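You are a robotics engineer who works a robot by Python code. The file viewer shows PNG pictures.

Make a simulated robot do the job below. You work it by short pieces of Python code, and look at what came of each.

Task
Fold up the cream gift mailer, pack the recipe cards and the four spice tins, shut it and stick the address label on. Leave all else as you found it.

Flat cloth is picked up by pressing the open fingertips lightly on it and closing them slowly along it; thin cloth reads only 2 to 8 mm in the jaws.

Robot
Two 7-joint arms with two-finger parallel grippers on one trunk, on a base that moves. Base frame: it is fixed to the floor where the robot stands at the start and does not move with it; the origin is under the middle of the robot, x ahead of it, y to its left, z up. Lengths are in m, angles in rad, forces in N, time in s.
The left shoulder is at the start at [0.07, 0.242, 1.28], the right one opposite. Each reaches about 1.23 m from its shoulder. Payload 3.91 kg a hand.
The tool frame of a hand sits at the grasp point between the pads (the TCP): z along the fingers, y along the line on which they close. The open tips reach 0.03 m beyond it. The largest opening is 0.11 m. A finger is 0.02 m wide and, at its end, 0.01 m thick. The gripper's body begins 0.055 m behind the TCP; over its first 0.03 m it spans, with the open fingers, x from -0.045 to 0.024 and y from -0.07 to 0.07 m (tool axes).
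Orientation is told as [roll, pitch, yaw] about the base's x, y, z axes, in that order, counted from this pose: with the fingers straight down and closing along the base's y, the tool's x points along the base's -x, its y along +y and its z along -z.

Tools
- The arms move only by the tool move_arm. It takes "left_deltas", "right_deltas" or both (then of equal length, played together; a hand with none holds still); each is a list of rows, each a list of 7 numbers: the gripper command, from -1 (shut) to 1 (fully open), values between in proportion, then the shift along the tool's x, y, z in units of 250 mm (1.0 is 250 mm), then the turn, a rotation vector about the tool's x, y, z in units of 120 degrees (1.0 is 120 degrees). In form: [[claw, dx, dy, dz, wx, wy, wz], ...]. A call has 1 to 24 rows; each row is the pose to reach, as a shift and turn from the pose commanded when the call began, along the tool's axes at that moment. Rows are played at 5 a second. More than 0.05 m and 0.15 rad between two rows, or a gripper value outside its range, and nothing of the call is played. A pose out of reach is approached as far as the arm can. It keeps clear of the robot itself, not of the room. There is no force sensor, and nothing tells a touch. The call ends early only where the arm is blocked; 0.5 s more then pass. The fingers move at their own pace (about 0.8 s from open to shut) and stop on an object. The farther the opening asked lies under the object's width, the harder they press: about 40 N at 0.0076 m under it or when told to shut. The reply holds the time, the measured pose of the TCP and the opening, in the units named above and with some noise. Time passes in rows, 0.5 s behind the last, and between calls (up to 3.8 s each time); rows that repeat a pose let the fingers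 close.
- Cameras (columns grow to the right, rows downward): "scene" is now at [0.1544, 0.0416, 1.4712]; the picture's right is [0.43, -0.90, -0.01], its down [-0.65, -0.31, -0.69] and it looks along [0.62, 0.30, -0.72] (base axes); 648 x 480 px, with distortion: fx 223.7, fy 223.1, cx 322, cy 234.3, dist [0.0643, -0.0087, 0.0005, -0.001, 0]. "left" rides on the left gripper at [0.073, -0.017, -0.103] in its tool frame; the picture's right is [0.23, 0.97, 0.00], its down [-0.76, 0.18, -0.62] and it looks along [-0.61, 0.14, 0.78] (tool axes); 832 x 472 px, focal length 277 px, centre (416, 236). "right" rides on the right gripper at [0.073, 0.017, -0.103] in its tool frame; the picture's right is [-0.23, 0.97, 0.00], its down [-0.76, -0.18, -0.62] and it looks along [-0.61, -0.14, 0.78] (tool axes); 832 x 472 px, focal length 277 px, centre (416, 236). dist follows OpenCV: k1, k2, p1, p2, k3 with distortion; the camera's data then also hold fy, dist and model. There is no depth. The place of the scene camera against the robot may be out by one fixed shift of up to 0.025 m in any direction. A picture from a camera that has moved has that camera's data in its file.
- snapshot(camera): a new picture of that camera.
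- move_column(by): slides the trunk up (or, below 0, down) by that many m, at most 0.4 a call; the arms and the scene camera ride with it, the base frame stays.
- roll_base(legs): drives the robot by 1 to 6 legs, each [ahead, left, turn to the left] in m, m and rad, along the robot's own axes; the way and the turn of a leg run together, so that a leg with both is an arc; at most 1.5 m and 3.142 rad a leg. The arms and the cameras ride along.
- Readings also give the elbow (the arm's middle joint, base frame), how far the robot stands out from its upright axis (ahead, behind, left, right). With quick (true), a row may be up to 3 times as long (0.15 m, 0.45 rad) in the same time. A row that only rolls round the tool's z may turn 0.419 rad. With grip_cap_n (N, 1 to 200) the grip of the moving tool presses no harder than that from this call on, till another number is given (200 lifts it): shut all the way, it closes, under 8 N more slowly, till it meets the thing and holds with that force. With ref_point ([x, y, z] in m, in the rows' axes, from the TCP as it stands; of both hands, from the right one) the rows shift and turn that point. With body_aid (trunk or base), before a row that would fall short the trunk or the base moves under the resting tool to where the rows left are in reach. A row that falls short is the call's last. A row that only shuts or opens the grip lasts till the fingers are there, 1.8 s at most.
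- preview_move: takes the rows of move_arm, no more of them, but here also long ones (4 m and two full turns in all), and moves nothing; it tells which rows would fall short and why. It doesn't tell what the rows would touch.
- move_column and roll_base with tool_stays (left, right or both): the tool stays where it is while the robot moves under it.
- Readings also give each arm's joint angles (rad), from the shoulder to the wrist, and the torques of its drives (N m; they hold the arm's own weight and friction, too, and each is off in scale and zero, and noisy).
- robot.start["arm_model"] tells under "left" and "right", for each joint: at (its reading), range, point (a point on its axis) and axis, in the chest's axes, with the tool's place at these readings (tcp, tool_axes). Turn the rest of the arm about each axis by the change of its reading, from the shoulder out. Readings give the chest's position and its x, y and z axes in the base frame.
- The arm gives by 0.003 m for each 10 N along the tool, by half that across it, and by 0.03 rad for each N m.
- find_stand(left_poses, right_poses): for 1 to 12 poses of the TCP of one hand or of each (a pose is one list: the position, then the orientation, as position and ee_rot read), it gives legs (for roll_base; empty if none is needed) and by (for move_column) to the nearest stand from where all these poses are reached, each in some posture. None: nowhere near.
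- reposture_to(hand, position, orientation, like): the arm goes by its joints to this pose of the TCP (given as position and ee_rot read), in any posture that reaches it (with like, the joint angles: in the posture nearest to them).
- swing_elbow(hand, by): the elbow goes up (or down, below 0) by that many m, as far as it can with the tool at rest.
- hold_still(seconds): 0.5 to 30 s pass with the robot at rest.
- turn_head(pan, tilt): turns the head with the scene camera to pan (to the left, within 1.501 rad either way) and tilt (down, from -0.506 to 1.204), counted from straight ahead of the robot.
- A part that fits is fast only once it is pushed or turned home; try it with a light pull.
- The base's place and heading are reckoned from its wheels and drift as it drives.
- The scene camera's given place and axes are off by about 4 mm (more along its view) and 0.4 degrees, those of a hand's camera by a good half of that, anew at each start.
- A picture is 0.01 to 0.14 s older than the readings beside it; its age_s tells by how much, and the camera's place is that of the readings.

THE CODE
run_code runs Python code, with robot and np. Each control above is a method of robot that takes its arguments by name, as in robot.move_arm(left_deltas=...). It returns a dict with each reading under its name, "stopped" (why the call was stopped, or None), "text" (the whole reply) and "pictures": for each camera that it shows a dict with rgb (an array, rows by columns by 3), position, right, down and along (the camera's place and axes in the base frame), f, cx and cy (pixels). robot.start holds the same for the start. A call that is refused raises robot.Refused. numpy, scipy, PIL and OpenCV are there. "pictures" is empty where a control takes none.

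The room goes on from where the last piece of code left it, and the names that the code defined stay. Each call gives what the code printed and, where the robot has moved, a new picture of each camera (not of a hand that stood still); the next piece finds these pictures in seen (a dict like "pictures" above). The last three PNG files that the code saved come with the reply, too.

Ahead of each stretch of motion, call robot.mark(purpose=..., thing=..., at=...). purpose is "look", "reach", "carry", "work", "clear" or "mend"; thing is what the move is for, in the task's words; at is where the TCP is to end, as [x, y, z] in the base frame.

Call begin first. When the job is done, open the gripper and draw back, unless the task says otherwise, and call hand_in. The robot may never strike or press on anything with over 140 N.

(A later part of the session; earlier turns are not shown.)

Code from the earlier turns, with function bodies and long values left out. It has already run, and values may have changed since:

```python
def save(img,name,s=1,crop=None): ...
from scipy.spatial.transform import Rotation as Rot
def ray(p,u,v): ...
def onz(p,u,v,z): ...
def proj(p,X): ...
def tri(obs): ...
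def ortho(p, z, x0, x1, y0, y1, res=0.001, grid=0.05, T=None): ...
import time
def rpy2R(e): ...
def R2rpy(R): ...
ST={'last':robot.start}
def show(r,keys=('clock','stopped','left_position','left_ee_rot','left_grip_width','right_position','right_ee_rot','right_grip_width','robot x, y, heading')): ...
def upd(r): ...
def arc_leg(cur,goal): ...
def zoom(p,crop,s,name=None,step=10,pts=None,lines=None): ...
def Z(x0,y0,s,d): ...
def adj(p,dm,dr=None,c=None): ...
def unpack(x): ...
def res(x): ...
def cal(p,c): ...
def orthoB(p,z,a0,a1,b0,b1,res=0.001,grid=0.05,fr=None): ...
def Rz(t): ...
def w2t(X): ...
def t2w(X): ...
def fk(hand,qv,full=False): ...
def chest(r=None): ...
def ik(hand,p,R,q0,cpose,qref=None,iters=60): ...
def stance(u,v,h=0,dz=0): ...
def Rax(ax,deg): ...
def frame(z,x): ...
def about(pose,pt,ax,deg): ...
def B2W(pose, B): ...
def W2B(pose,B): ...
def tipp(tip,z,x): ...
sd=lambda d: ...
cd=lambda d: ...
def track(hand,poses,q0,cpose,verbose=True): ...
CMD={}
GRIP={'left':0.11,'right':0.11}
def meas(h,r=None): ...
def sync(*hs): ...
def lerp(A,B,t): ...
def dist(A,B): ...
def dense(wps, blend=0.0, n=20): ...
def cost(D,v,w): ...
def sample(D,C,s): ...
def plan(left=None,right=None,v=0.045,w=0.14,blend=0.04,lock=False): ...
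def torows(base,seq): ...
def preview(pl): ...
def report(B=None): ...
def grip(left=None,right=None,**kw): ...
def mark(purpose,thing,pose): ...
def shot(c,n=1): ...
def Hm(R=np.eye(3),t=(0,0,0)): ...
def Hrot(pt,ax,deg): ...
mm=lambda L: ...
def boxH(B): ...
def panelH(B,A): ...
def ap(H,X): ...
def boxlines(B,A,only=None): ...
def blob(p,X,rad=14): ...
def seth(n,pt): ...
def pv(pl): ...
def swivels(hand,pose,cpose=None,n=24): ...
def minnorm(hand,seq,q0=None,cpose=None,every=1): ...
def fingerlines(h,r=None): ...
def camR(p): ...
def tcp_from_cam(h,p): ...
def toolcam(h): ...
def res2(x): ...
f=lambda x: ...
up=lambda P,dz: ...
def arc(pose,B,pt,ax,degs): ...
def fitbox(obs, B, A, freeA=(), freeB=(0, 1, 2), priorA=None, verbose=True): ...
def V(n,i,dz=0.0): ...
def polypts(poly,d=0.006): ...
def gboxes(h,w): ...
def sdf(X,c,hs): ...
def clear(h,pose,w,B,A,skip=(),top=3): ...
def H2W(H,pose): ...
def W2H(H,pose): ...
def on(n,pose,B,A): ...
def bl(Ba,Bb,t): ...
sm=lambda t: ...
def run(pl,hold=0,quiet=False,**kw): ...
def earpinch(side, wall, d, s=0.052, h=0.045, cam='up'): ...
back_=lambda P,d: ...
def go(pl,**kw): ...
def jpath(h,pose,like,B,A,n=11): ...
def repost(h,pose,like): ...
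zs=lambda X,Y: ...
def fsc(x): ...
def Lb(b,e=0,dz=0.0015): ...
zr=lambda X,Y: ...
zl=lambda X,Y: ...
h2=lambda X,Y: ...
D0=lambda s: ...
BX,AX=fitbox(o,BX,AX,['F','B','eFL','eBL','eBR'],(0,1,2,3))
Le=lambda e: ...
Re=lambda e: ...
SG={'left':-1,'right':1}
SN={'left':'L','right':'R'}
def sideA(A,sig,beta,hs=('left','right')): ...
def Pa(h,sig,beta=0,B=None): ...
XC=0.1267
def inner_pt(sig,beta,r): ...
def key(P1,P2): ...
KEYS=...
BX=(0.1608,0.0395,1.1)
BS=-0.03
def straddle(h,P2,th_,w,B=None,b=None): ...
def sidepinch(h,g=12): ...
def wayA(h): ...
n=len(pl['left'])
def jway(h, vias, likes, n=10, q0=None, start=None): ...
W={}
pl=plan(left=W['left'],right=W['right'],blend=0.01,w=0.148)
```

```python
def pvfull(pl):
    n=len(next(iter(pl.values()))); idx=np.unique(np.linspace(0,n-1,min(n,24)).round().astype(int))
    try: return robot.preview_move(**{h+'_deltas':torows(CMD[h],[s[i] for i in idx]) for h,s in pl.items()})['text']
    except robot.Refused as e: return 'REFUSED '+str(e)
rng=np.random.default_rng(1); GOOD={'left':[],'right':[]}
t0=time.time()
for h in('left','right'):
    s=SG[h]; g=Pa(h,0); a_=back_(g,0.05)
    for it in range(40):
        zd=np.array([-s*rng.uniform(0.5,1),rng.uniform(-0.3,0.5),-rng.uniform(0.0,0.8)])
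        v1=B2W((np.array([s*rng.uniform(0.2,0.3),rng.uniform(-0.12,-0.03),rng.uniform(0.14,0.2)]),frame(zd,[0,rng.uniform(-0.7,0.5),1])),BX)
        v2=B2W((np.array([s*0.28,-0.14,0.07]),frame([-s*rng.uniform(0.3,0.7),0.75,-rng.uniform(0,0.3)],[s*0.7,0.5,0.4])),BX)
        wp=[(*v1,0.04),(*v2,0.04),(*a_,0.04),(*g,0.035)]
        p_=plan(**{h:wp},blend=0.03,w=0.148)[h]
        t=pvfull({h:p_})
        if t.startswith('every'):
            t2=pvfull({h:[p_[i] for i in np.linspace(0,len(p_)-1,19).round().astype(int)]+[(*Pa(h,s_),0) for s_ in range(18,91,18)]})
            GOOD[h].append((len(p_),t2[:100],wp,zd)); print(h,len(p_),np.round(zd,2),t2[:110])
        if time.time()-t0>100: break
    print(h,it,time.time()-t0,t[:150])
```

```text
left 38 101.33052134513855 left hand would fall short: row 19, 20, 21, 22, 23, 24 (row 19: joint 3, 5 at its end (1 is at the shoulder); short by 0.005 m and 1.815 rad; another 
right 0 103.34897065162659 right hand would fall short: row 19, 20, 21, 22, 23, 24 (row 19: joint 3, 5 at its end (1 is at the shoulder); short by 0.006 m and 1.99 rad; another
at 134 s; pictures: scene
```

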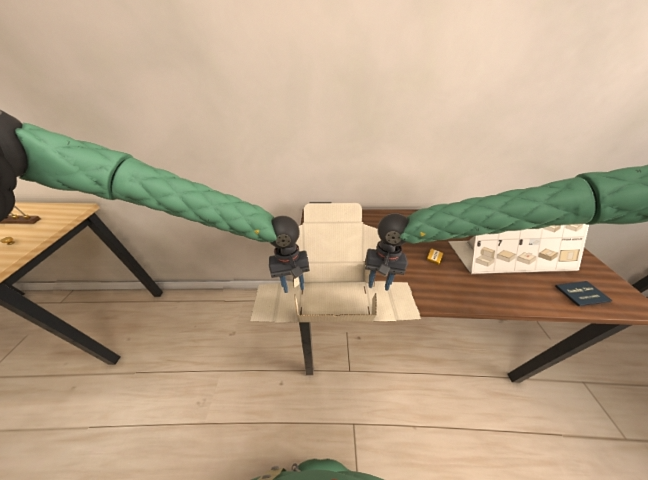

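```python
def sidepinch(h):
    s=SG[h]; return tipp([s*0.271,0.0,0],[-s,0,0],[0,1,0])
B2=(0.165,0.04,-24.0); B3=(0.17,0.10,0.0)
gL=Pa('left',0); gR=Pa('right',0,B=B2)
def wayS(h,g,B):
    s=SG[h]; a_=back_(g,0.05)
    v1=B2W((np.array([s*0.23,0.0,0.17]),frame([-s*0.75,-0.1,-0.65],[-s*0.6,0,0.8])),B)
    v2=(back_(g,0.065)[0]+[0,0,0.05],lerp(v1,a_,0.75)[1])
    return [(*v1,0.04),(*v2,0.04),(*a_,0.04),(*g,0.035)]
plL=plan(left=wayS('left',gL,BX),blend=0.03,w=0.148); print(len(plL['left']),np.degrees(dist(CMD['left'],gL)[1]))
print([clear('left',x[:2],x[2],BX,AX,top=1)[0][0] for x in plL['left']]); print(pvfull(plL))
_=minnorm('left',plL['left'],every=4)
plR=plan(right=wayS('right',gR,bl(BX,B2,0.6)),blend=0.03,w=0.148); print(len(plR['right']),np.degrees(dist(CMD['right'],gR)[1]))
print([clear('right',x[:2],x[2],B2,AX,top=1)[0] for x in plR['right']]); print(pvfull(plR))
_=minnorm('right',plR['right'],every=4)
```

```text
23 166.8646617452676
[55, 57, 58, 60, 64, 69, 73, 72, 72, 74, 77, 79, 87, 81, 66, 52, 43, 41, 39, 35, 28, 17, 16]
every row is in reach
0 [ 1.71  0.63 -2.17  2.06 -1.5   0.99 -1.56] 0.000 [-0.43 -0.06  1.4 ]
4 [ 1.62  0.82 -2.09  2.01 -1.23  0.86 -1.44] 0.000 [-0.5  -0.12  1.36]
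8 [ 1.52  0.98 -2.03  1.99 -0.98  0.69 -1.29] 0.000 [-0.56 -0.19  1.32]
12 [ 1.34  1.07 -1.93  1.86 -0.57  0.75 -1.27] 0.000 [-0.59 -0.23  1.28]
16 [ 1.17  1.07 -1.89  1.66 -0.19  0.98 -1.19] 0.000 [-0.59 -0.25  1.23]
20 [ 1.01  1.01 -1.89  1.51  0.15  1.09 -0.99] 0.000 [-0.57 -0.25  1.18]
22 [ 0.98  0.96 -1.88  1.53  0.22  1.02 -0.96] 0.000 [-0.55 -0.24  1.16]
25 175.38539615660753
[(49, 'eBR', 'tip-'), (51, 'eBR', 'tip-'), (53, 'eBR', 'tip-'), (56, 'eBR', 'tip-'), (56, 'eBR', 'tip+'), (54, 'eBR', 'tip+'), (54, 'eBR', 'tip+'), (53, 'eBR', 'tip+'), (54, 'eBR', 'tip+'), (57, 'eBR', 'tip+'), (60, 'eBR', 'tip+'), (63, 'eBR', 'tip+'), (67, 'eBR', 'tip+'), (72, 'eBR', 'tip+'), (83, 'eBR', 'tip+'), (78, 'iR', 'tip+'), (63, 'iR', 'tip+'), (50, 'iR', 'tip+'), (41, 'iR', 'tip+'), (40, 'iR', 'tip+'), (38, 'iR', 'tip+'), (33, 'table', 'cam'), (28, 'iR', 'tip+'), (17, 'iR', 'tip+'), (16, 'iR', 'fin+')]
right hand would fall short: row 23, 24 (row 23: joint 5, 7 at its end (1 is at the shoulder); short by 0.012 m and 1.92 rad; another posture of the arm reaches the last pose; with body_aid the robot looks for a place from which the rows are in reach)
0 [ 1.65  0.85 -2.1   2.08 -1.55  1.1  -1.75] 0.000 [ 0.74 -0.13  1.37]
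4 [ 1.58  1.02 -2.05  2.07 -1.32  0.94 -1.54] 0.000 [ 0.8  -0.2   1.35]
8 [ 1.51  1.18 -2.02  2.08 -1.13  0.72 -1.31] 0.000 [ 0.84 -0.27  1.33]
12 [ 1.38  1.31 -1.98  2.09 -0.81  0.53 -1.22] 0.000 [ 0.87 -0.34  1.31]
16 [ 1.11  1.37 -1.89  1.97 -0.18  0.67 -1.45] 0.000 [ 0.88 -0.39  1.28]
20 [ 0.91  1.35 -1.9   1.84  0.3   0.87 -1.46] 0.000 [ 0.87 -0.4   1.26]
24 [ 0.81  1.21 -1.88  1.79  0.62  0.88 -1.41] 0.000 [ 0.85 -0.36  1.2 ]
at 134 s; pictures: scene
```

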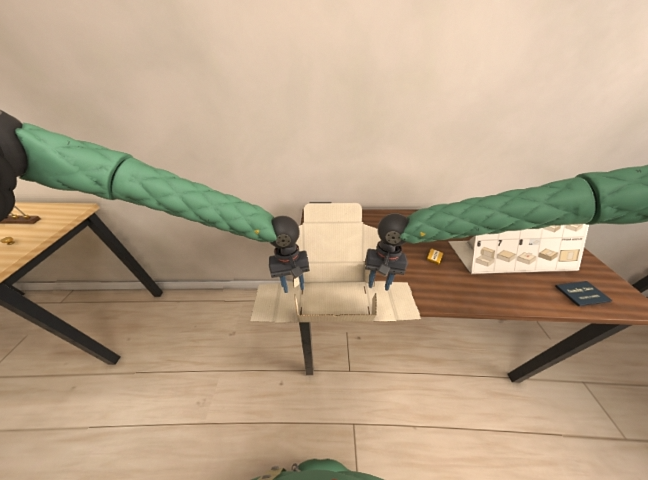

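```python
def chunks(pl):
    n=len(next(iter(pl.values())))
    for k in range(int(np.ceil(n/24)),8):
        cuts=np.linspace(0,n,k+1).round().astype(int); ok=True
        for a,b in zip(cuts[:-1],cuts[1:]):
            for h,s in pl.items():
                st=CMD[h] if a==0 else s[a-1]
                if max(dist(st,x)[1] for x in s[a:b])>3.0: ok=False
        if ok: return cuts
def go(pl,hold=0,quiet=False,**kw):
    pl={h:list(s)+[s[-1]]*hold for h,s in pl.items()}; cuts=chunks(pl)
    if len(cuts)>2 and all(max(dist(CMD[h],x)[1] for x in s)<3.0 for h,s in pl.items()):
        t=pvfull(pl)
        if not t.startswith('every row'): print(t); raise RuntimeError('preview')
    for a,b in zip(cuts[:-1],cuts[1:]):
        part={h:s[a:b] for h,s in pl.items()}; t=pvfull(part)
        if not t.startswith('every row'): print(a,b,t); raise RuntimeError('preview')
        r=run(part,quiet=True,**kw)
    if not quiet: report()
    return r
wR=wayS('right',gR,bl(BX,B2,0.6))[:2]
pl=plan(left=wayS('left',gL,BX),right=wR,blend=0.03,w=0.148); print(len(pl['left']),chunks(pl))
print([clear('right',x[:2],x[2],BX,AX,top=1)[0][0] for x in pl['right']],min(clear('right',wR[-1][:2],0.04,bl(BX,B2,t),AX,top=1)[0] for t in np.linspace(0,1,8)))
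mark('reach','side walls of the mailer',gL)
go(pl)
pr=shot('right',2); psc=shot('scene',3); plf=shot('left',2)
zoom(psc,(200,170,470,370),5,'a.png',lines=boxlines(BX,AX))
zoom(plf,(200,0,700,310),3,'b.png',lines=boxlines(BX,AX))
zoom(pr,(0,0,832,472),2,'c.png',lines=boxlines(BX,AX))
```

```text
23 [ 0 23]
[56, 57, 57, 57, 59, 61, 64, 67, 72, 76, 82, 87, 91, 95, 99, 95, 82, 70, 62, 59, 55, 57, 60] (40, 'iR', 'tip+')
left tcp(table) [-0.14    0.0319  0.8014] err mm [ 0.1 -1.9  0.4] deg [-0.1 -0.1 -0.2] grip 0.035 q [ 0.97  0.97 -1.87  1.54  0.21  1.02 -0.96] tau [34.21, 19.94, 18.33, 9.38, 1.05, 0.91, -0.25] elbow [-0.56 -0.24  1.16]
right tcp(table) [ 0.4982 -0.1116  0.8502] err mm [-1.2 -2.7 -0.8] deg [0.  0.1 0.2] grip 0.0402 q [ 0.9   1.38 -1.89  1.86  0.25  0.87 -1.48] tau [17.02, 25.13, 11.48, 4.71, 0.56, 0.8, -0.3] elbow [ 0.88 -0.41  1.27]
clock 139.5 chest z 1.3605
at 139 s; pictures: scene, right, left, a.png, b.png, c.png
```

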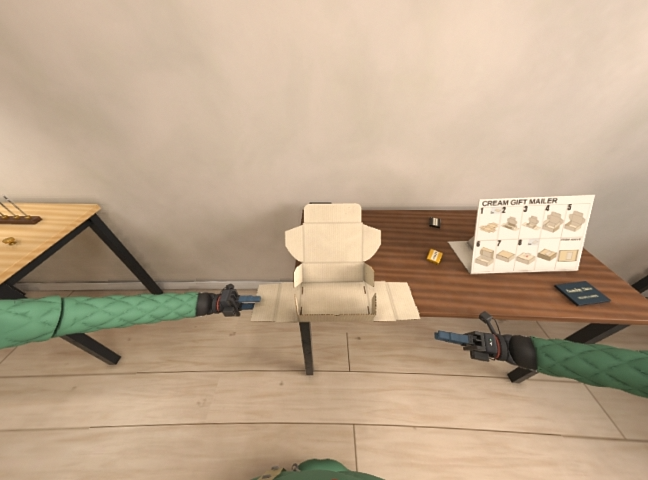

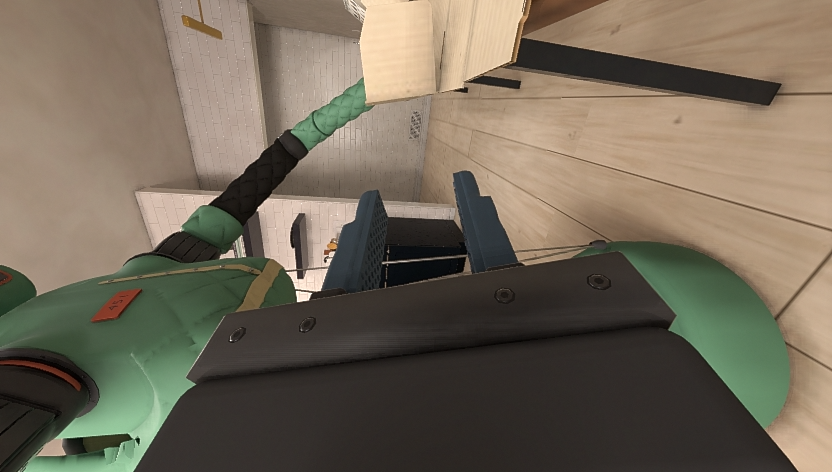

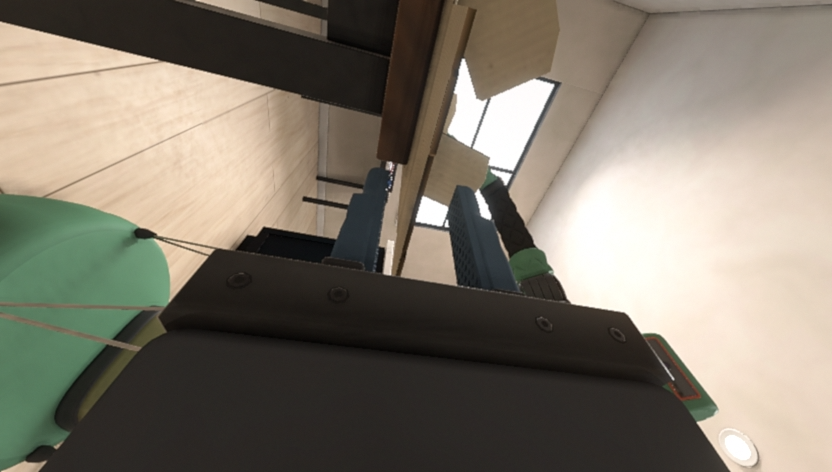

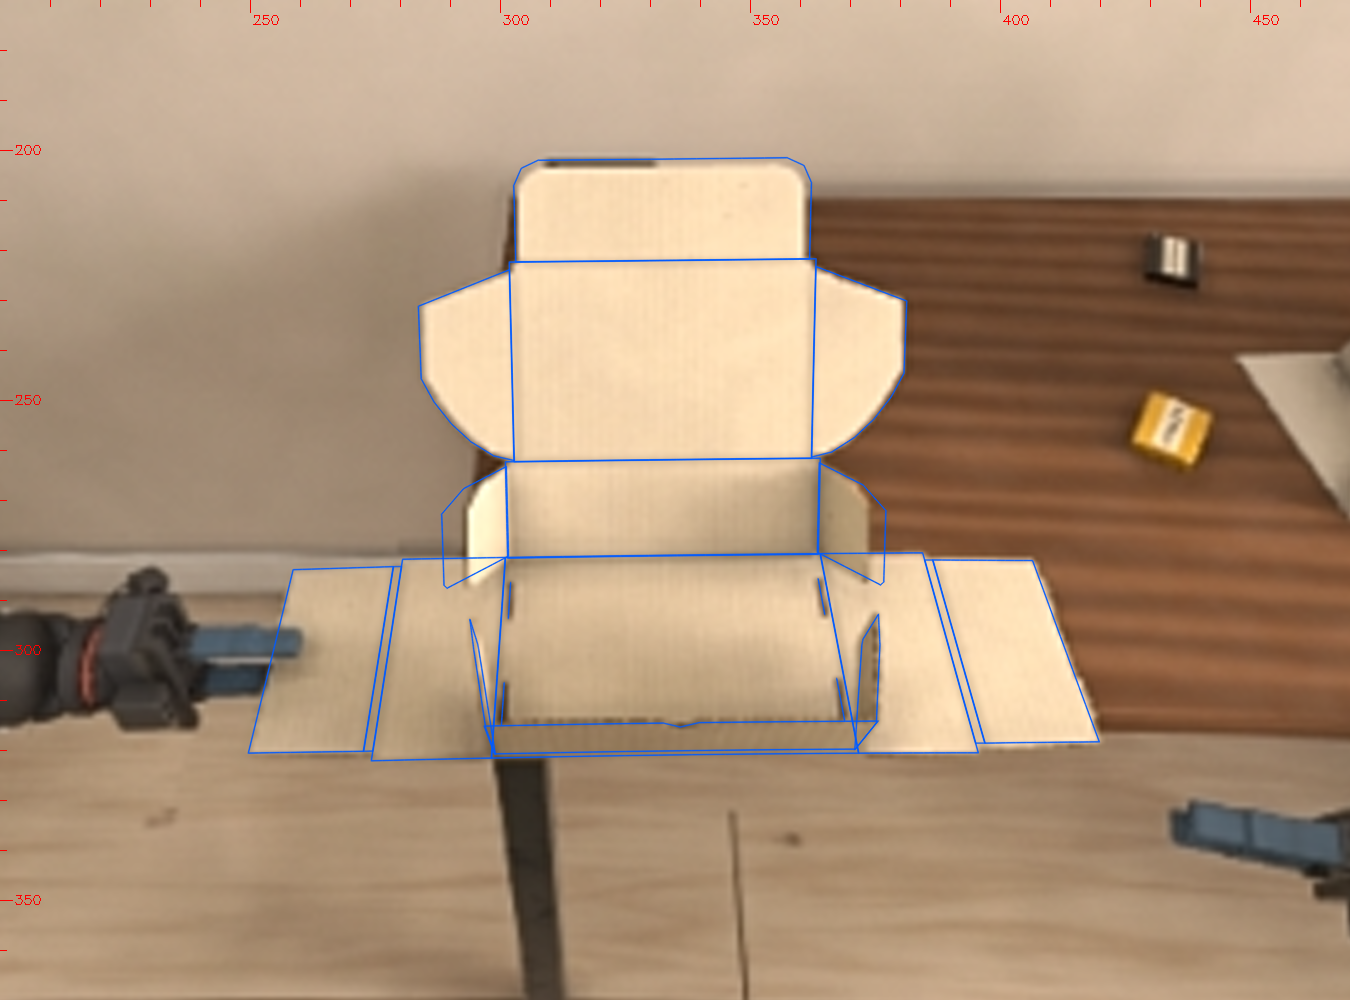

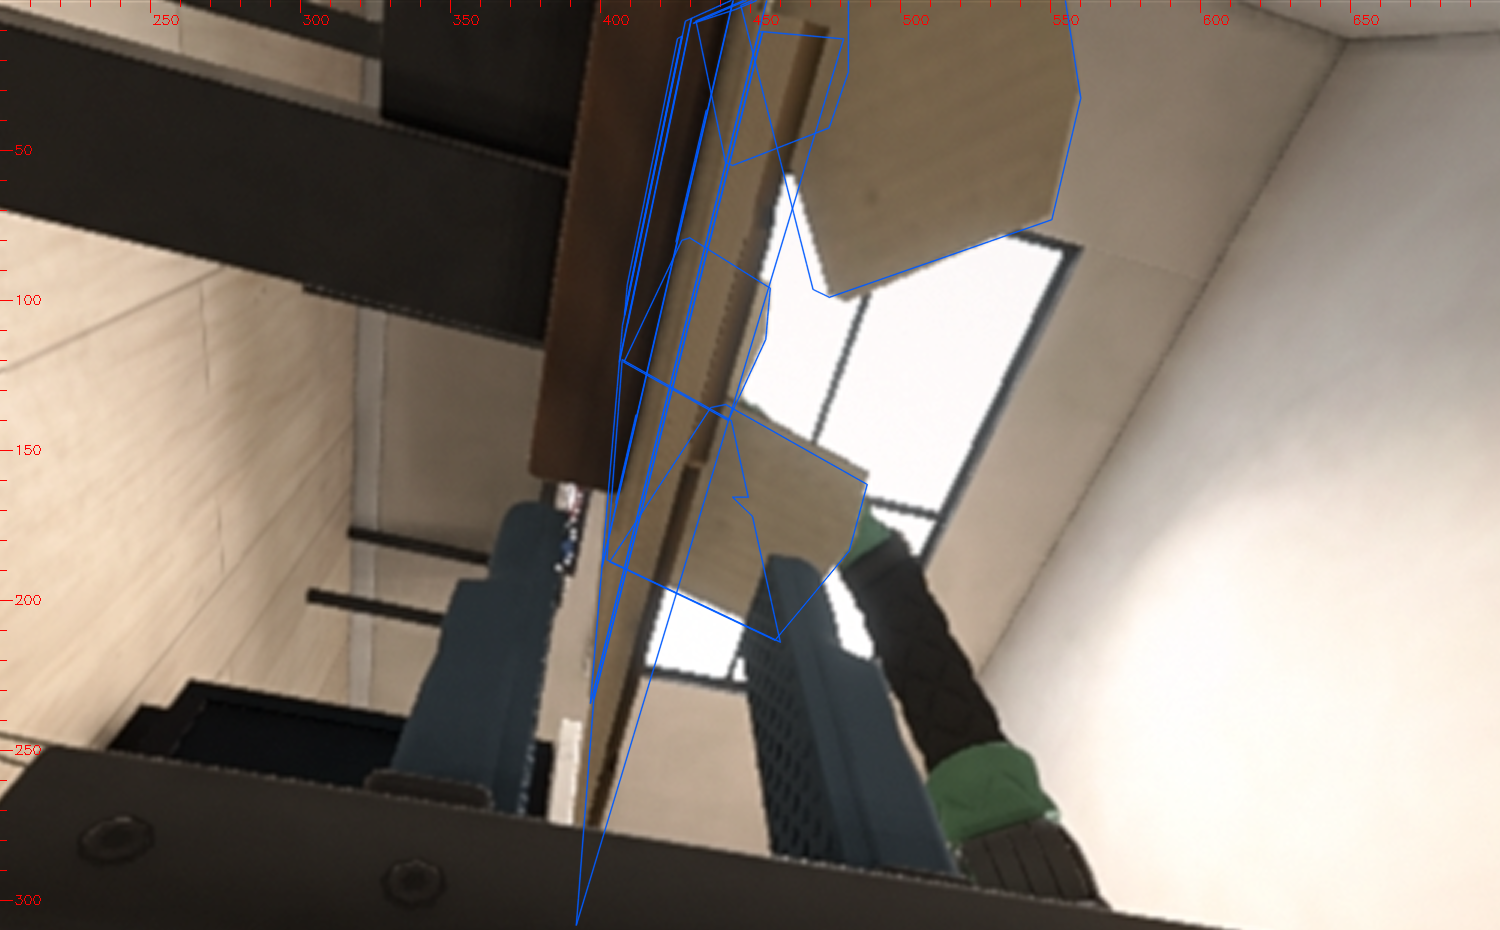

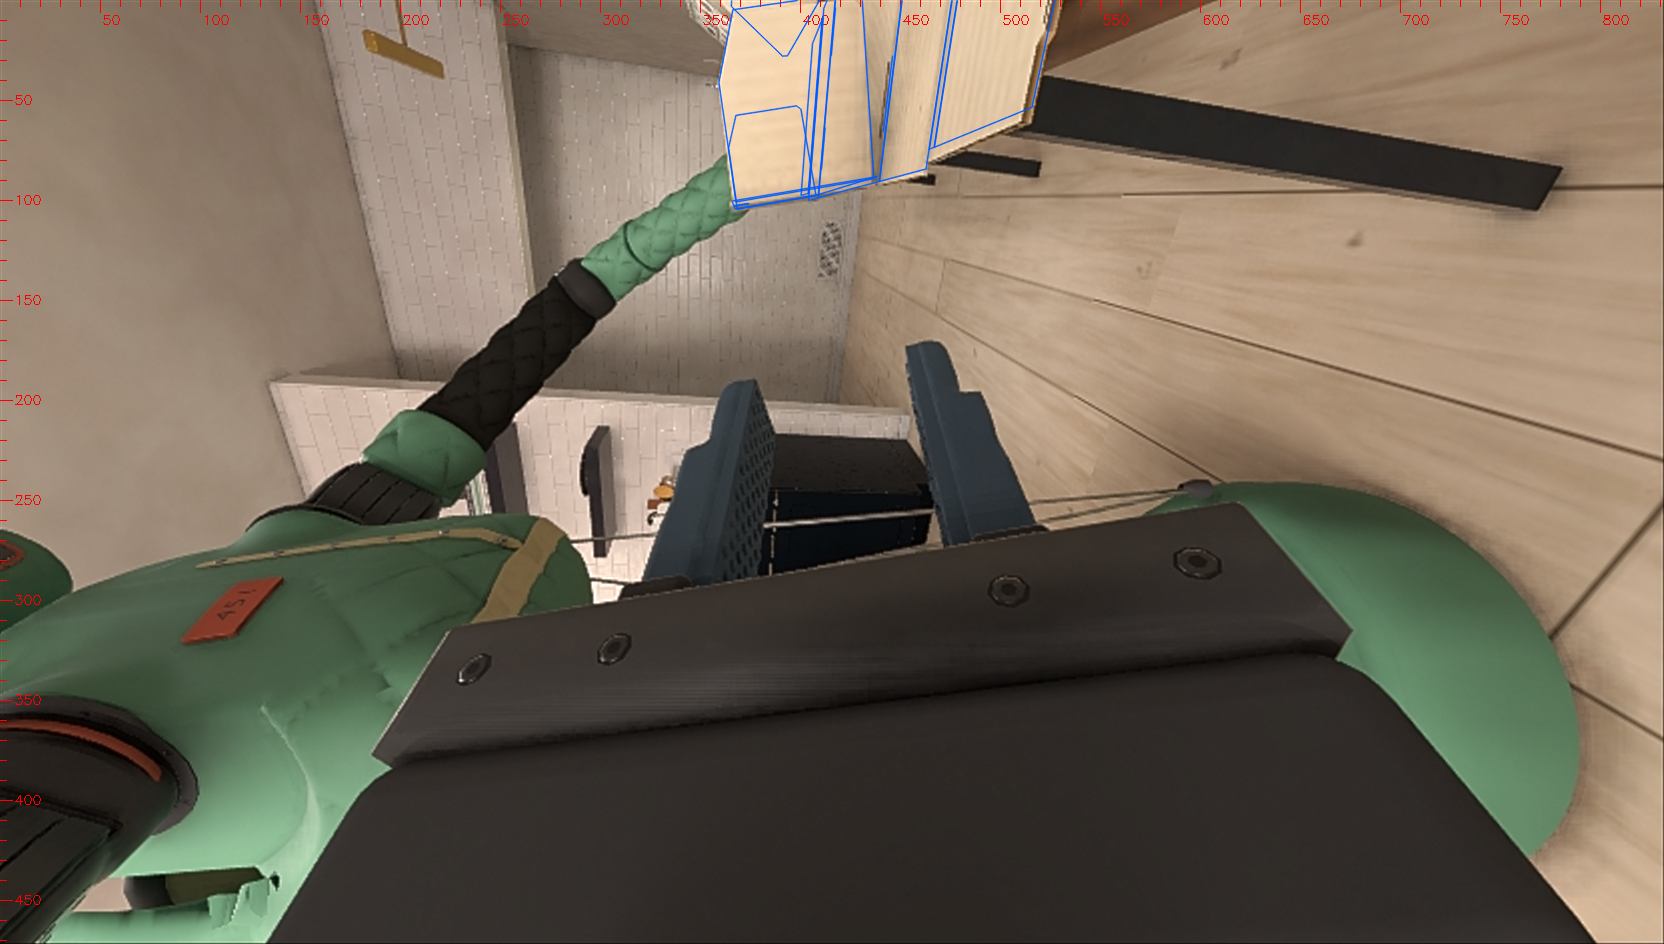

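```python
AX.update(eBL=70,eBR=72,B=58,F=75)
grip(left=0.0,quiet=True)
wp=[Pa('left',0,B=bl(BX,B2,t)) for t in np.linspace(0,1,7)[1:]]
mark('carry','cream gift mailer',wp[-1])
go(plan(left=wp,v=0.025,w=0.07,blend=0),quiet=True)
p1=shot('right')
mark('reach','right side wall of the mailer',gR)
go(plan(right=[(*back_(gR,0.05),0.04),(*gR,0.035)],v=0.03,blend=0.015))
pr=shot('right',2); psc=shot('scene',3); plf=shot('left',2)
zoom(psc,(200,170,470,370),5,'a.png',lines=boxlines(B2,AX))
zoom(p1,(200,0,700,310),3,'b.png',lines=boxlines(B2,AX))
zoom(pr,(200,0,700,310),3,'c.png',lines=boxlines(B2,AX))
```

```text
left tcp(table) [-0.1093  0.1622  0.8024] err mm [ 0.7 -0.2  1.4] deg [-0.1  0.2 -0.1] grip 0.0018 q [ 1.12  0.63 -1.95  1.04  0.02  1.52 -0.75] tau [47.89, 11.87, 17.34, 3.27, 1.48, 0.82, -0.3] elbow [-0.43 -0.11  1.15]
right tcp(table) [ 0.4413 -0.0859  0.8016] err mm [ 1.3 -3.5  0.6] deg [-0.3  0.1 -0.2] grip 0.0351 q [ 0.8   1.23 -1.87  1.81  0.62  0.88 -1.43] tau [18.34, 26.47, 10.71, 6.6, 0.02, 0.81, -0.48] elbow [ 0.85 -0.37  1.2 ]
clock 143.5 chest z 1.3588
at 144 s; pictures: scene, right, left, a.png, b.png, c.png
```

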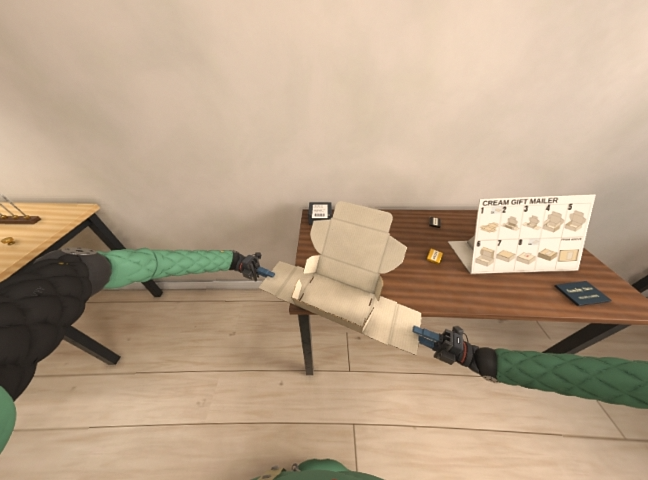

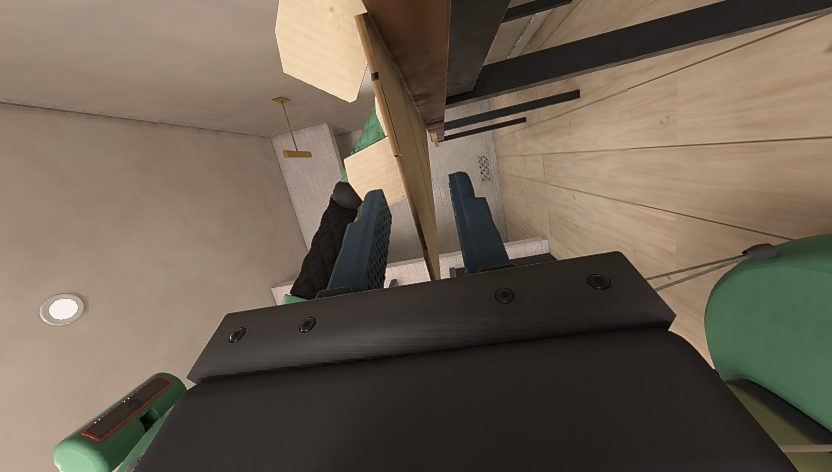

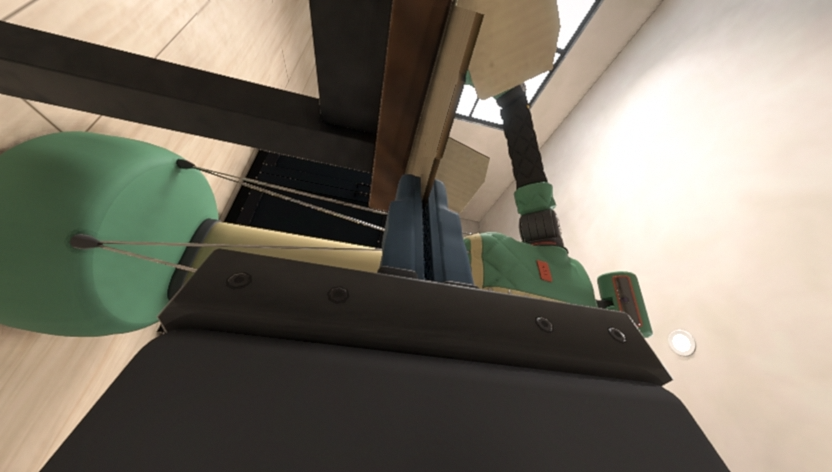

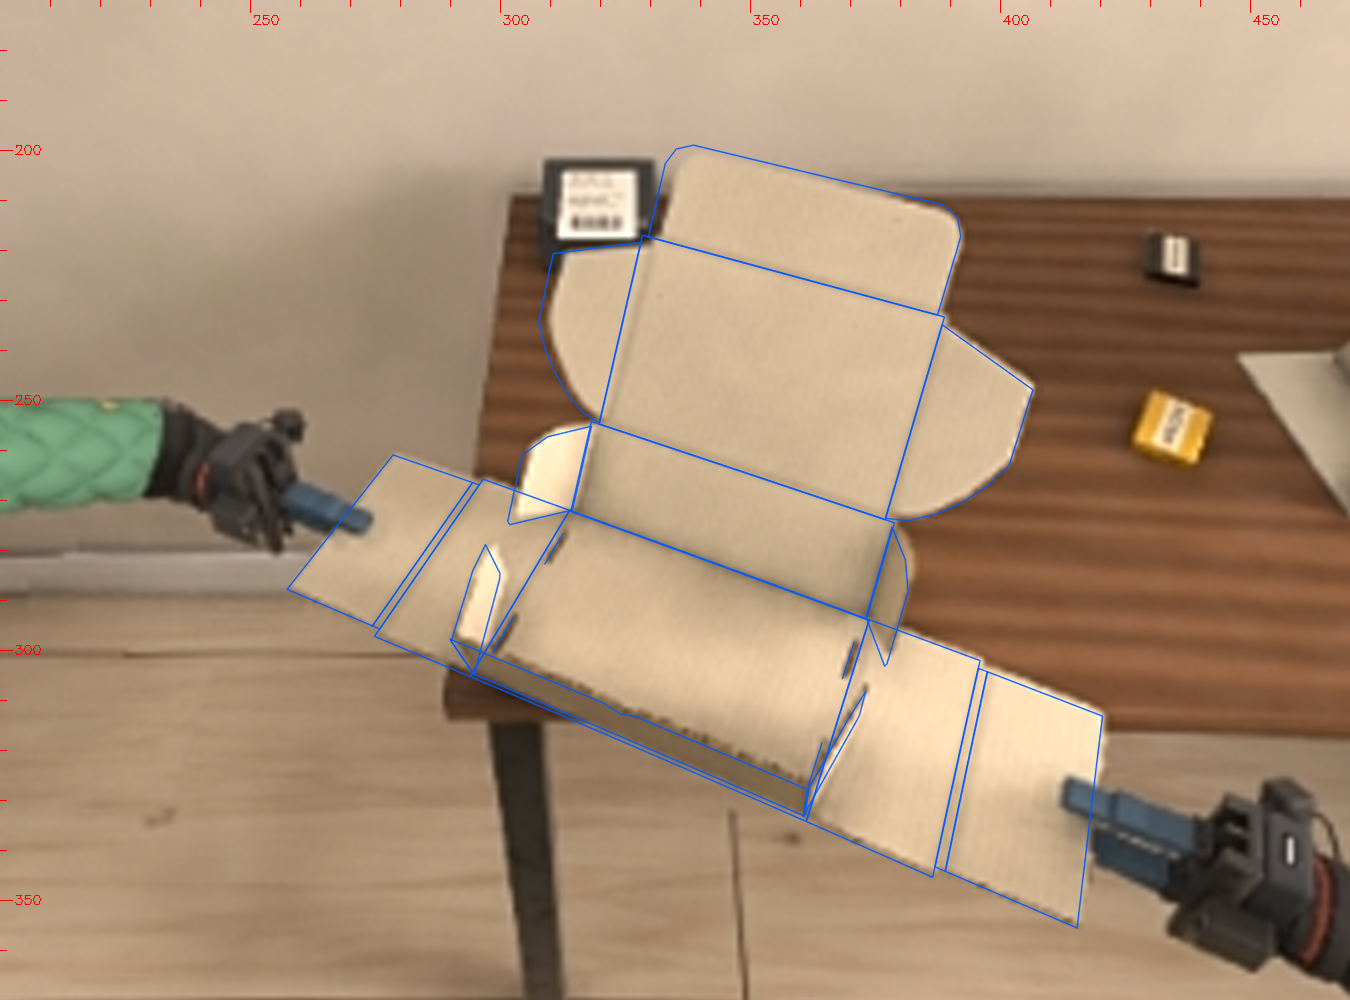

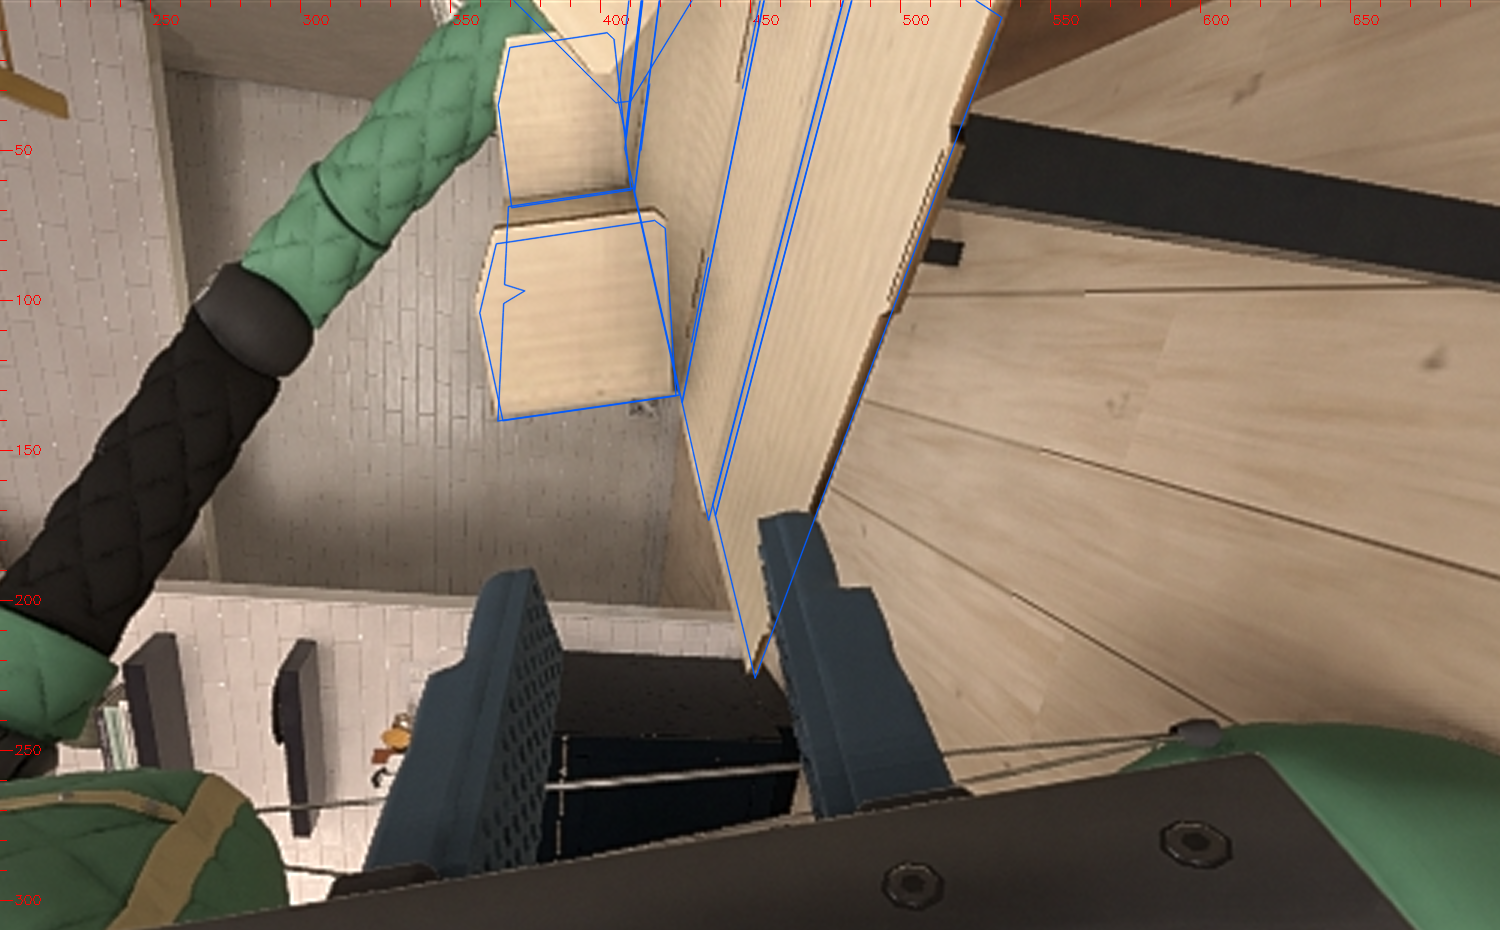

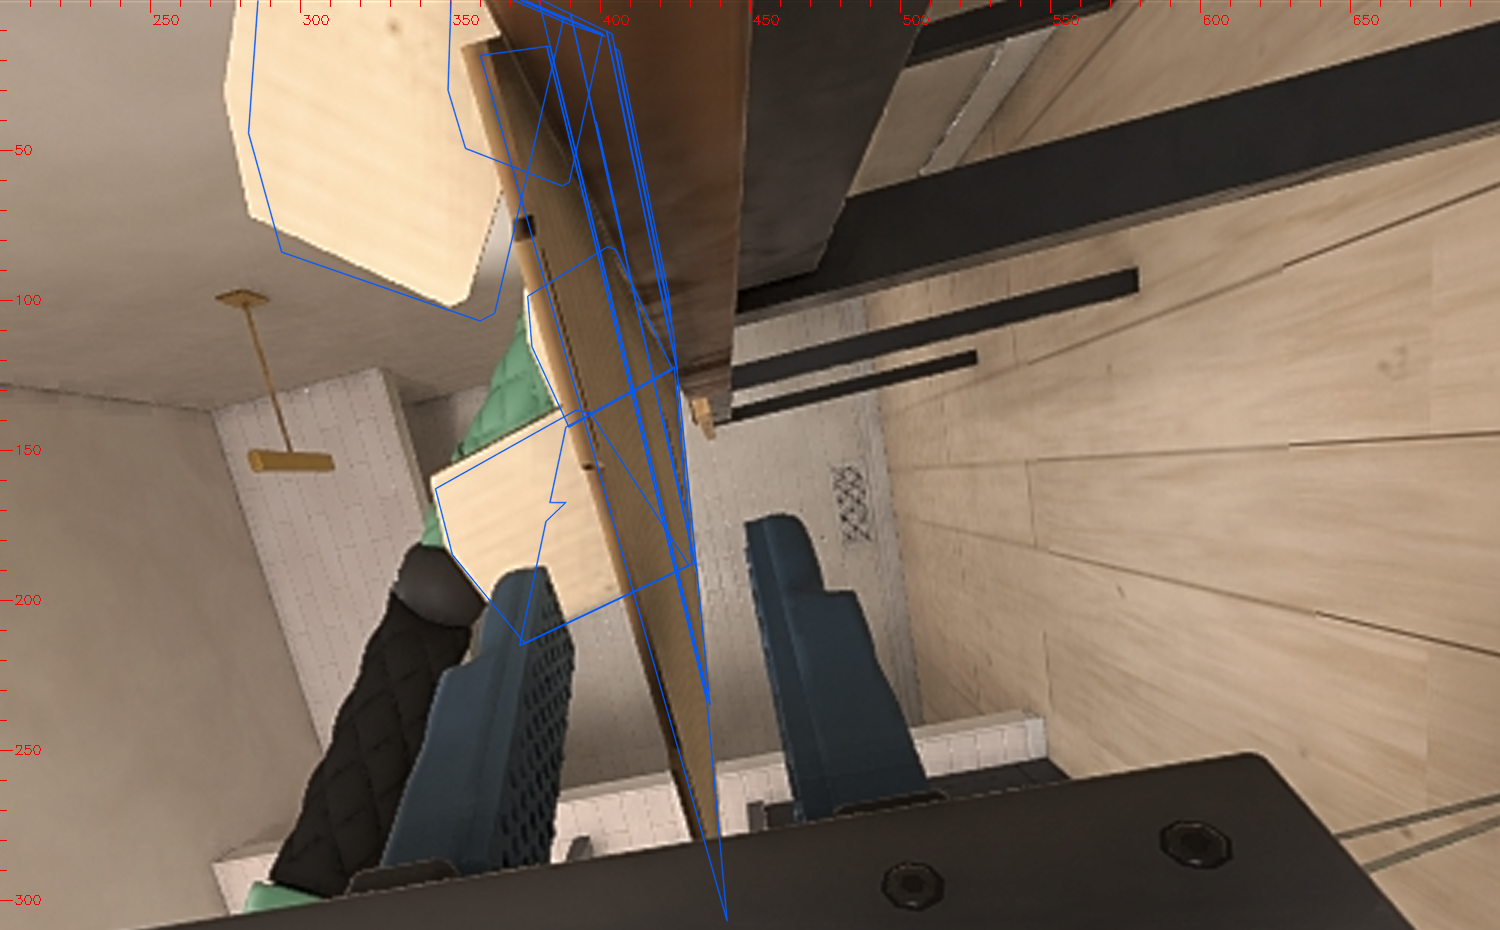

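```python
grip(right=0.0,quiet=True)
sig=np.linspace(0,90,19)[1:]
Bs=[bl(B2,B3,sm((s_-20)/68))+(0.0005,0,0) for s_ in sig]
pl=plan(left=[Pa('left',s_,B=B_) for s_,B_ in zip(sig,Bs)],right=[Pa('right',s_,B=B_) for s_,B_ in zip(sig,Bs)],v=0.025,w=0.085,blend=0,lock=True); print(len(pl['left']))
for h in pl: print([clear(h,Pa(h,s_,B=B_),0.003,B_,sideA(AX,s_,0),skip=('i'+SN[h],),top=1)[0] for s_,B_ in zip(sig[::3],Bs[::3])])
mark('work','side walls of the mailer',pl['right'][-1])
go(pl)
BX=B3; A90=sideA({**AX,'eFL':90,'eFR':90,'eBL':90,'eBR':90},90,0)
pr=shot('right',2); psc=shot('scene',3); plf=shot('left',2)
zoom(psc,(230,150,450,340),6,'a.png',lines=boxlines(B3,A90))
zoom(plf,(0,0,832,472),2,'b.png',lines=boxlines(B3,A90))
zoom(pr,(0,0,832,472),2,'c.png',lines=boxlines(B3,A90))
```

```text
21
[(54, 'sL', 'tip+'), (54, 'sL', 'tip+'), (54, 'sL', 'tip+'), (54, 'sL', 'tip-'), (54, 'sL', 'tip+'), (54, 'sL', 'tip+')]
[(24, 'table', 'cam'), (54, 'sR', 'tip-'), (54, 'sR', 'tip+'), (54, 'sR', 'tip+'), (54, 'sR', 'tip-'), (54, 'sR', 'tip+')]
left tcp(table) [0.0408 0.1005 0.9774] err mm [-2.4  0.5  1.6] deg [ 0.5  0.2 -0.1] grip 0.0018 q [ 1.78  0.5  -2.21  1.94 -1.6   1.01  1.39] tau [48.21, -3.09, 23.79, 2.78, 0.77, -0.12, -0.31] elbow [-0.37 -0.03  1.44]
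right tcp(table) [0.2956 0.0987 0.9748] err mm [-1.1 -1.3 -1. ] deg [-0.1 -0.3  0.1] grip 0.0016 q [ 1.77  0.73 -2.21  1.99 -1.65  1.05  1.24] tau [42.09, -3.37, 17.64, -0.34, -0.1, -0.67, -0.24] elbow [ 0.69 -0.09  1.42]
clock 149.3 chest z 1.3595
at 149 s; pictures: scene, right, left, a.png, b.png, c.png
```

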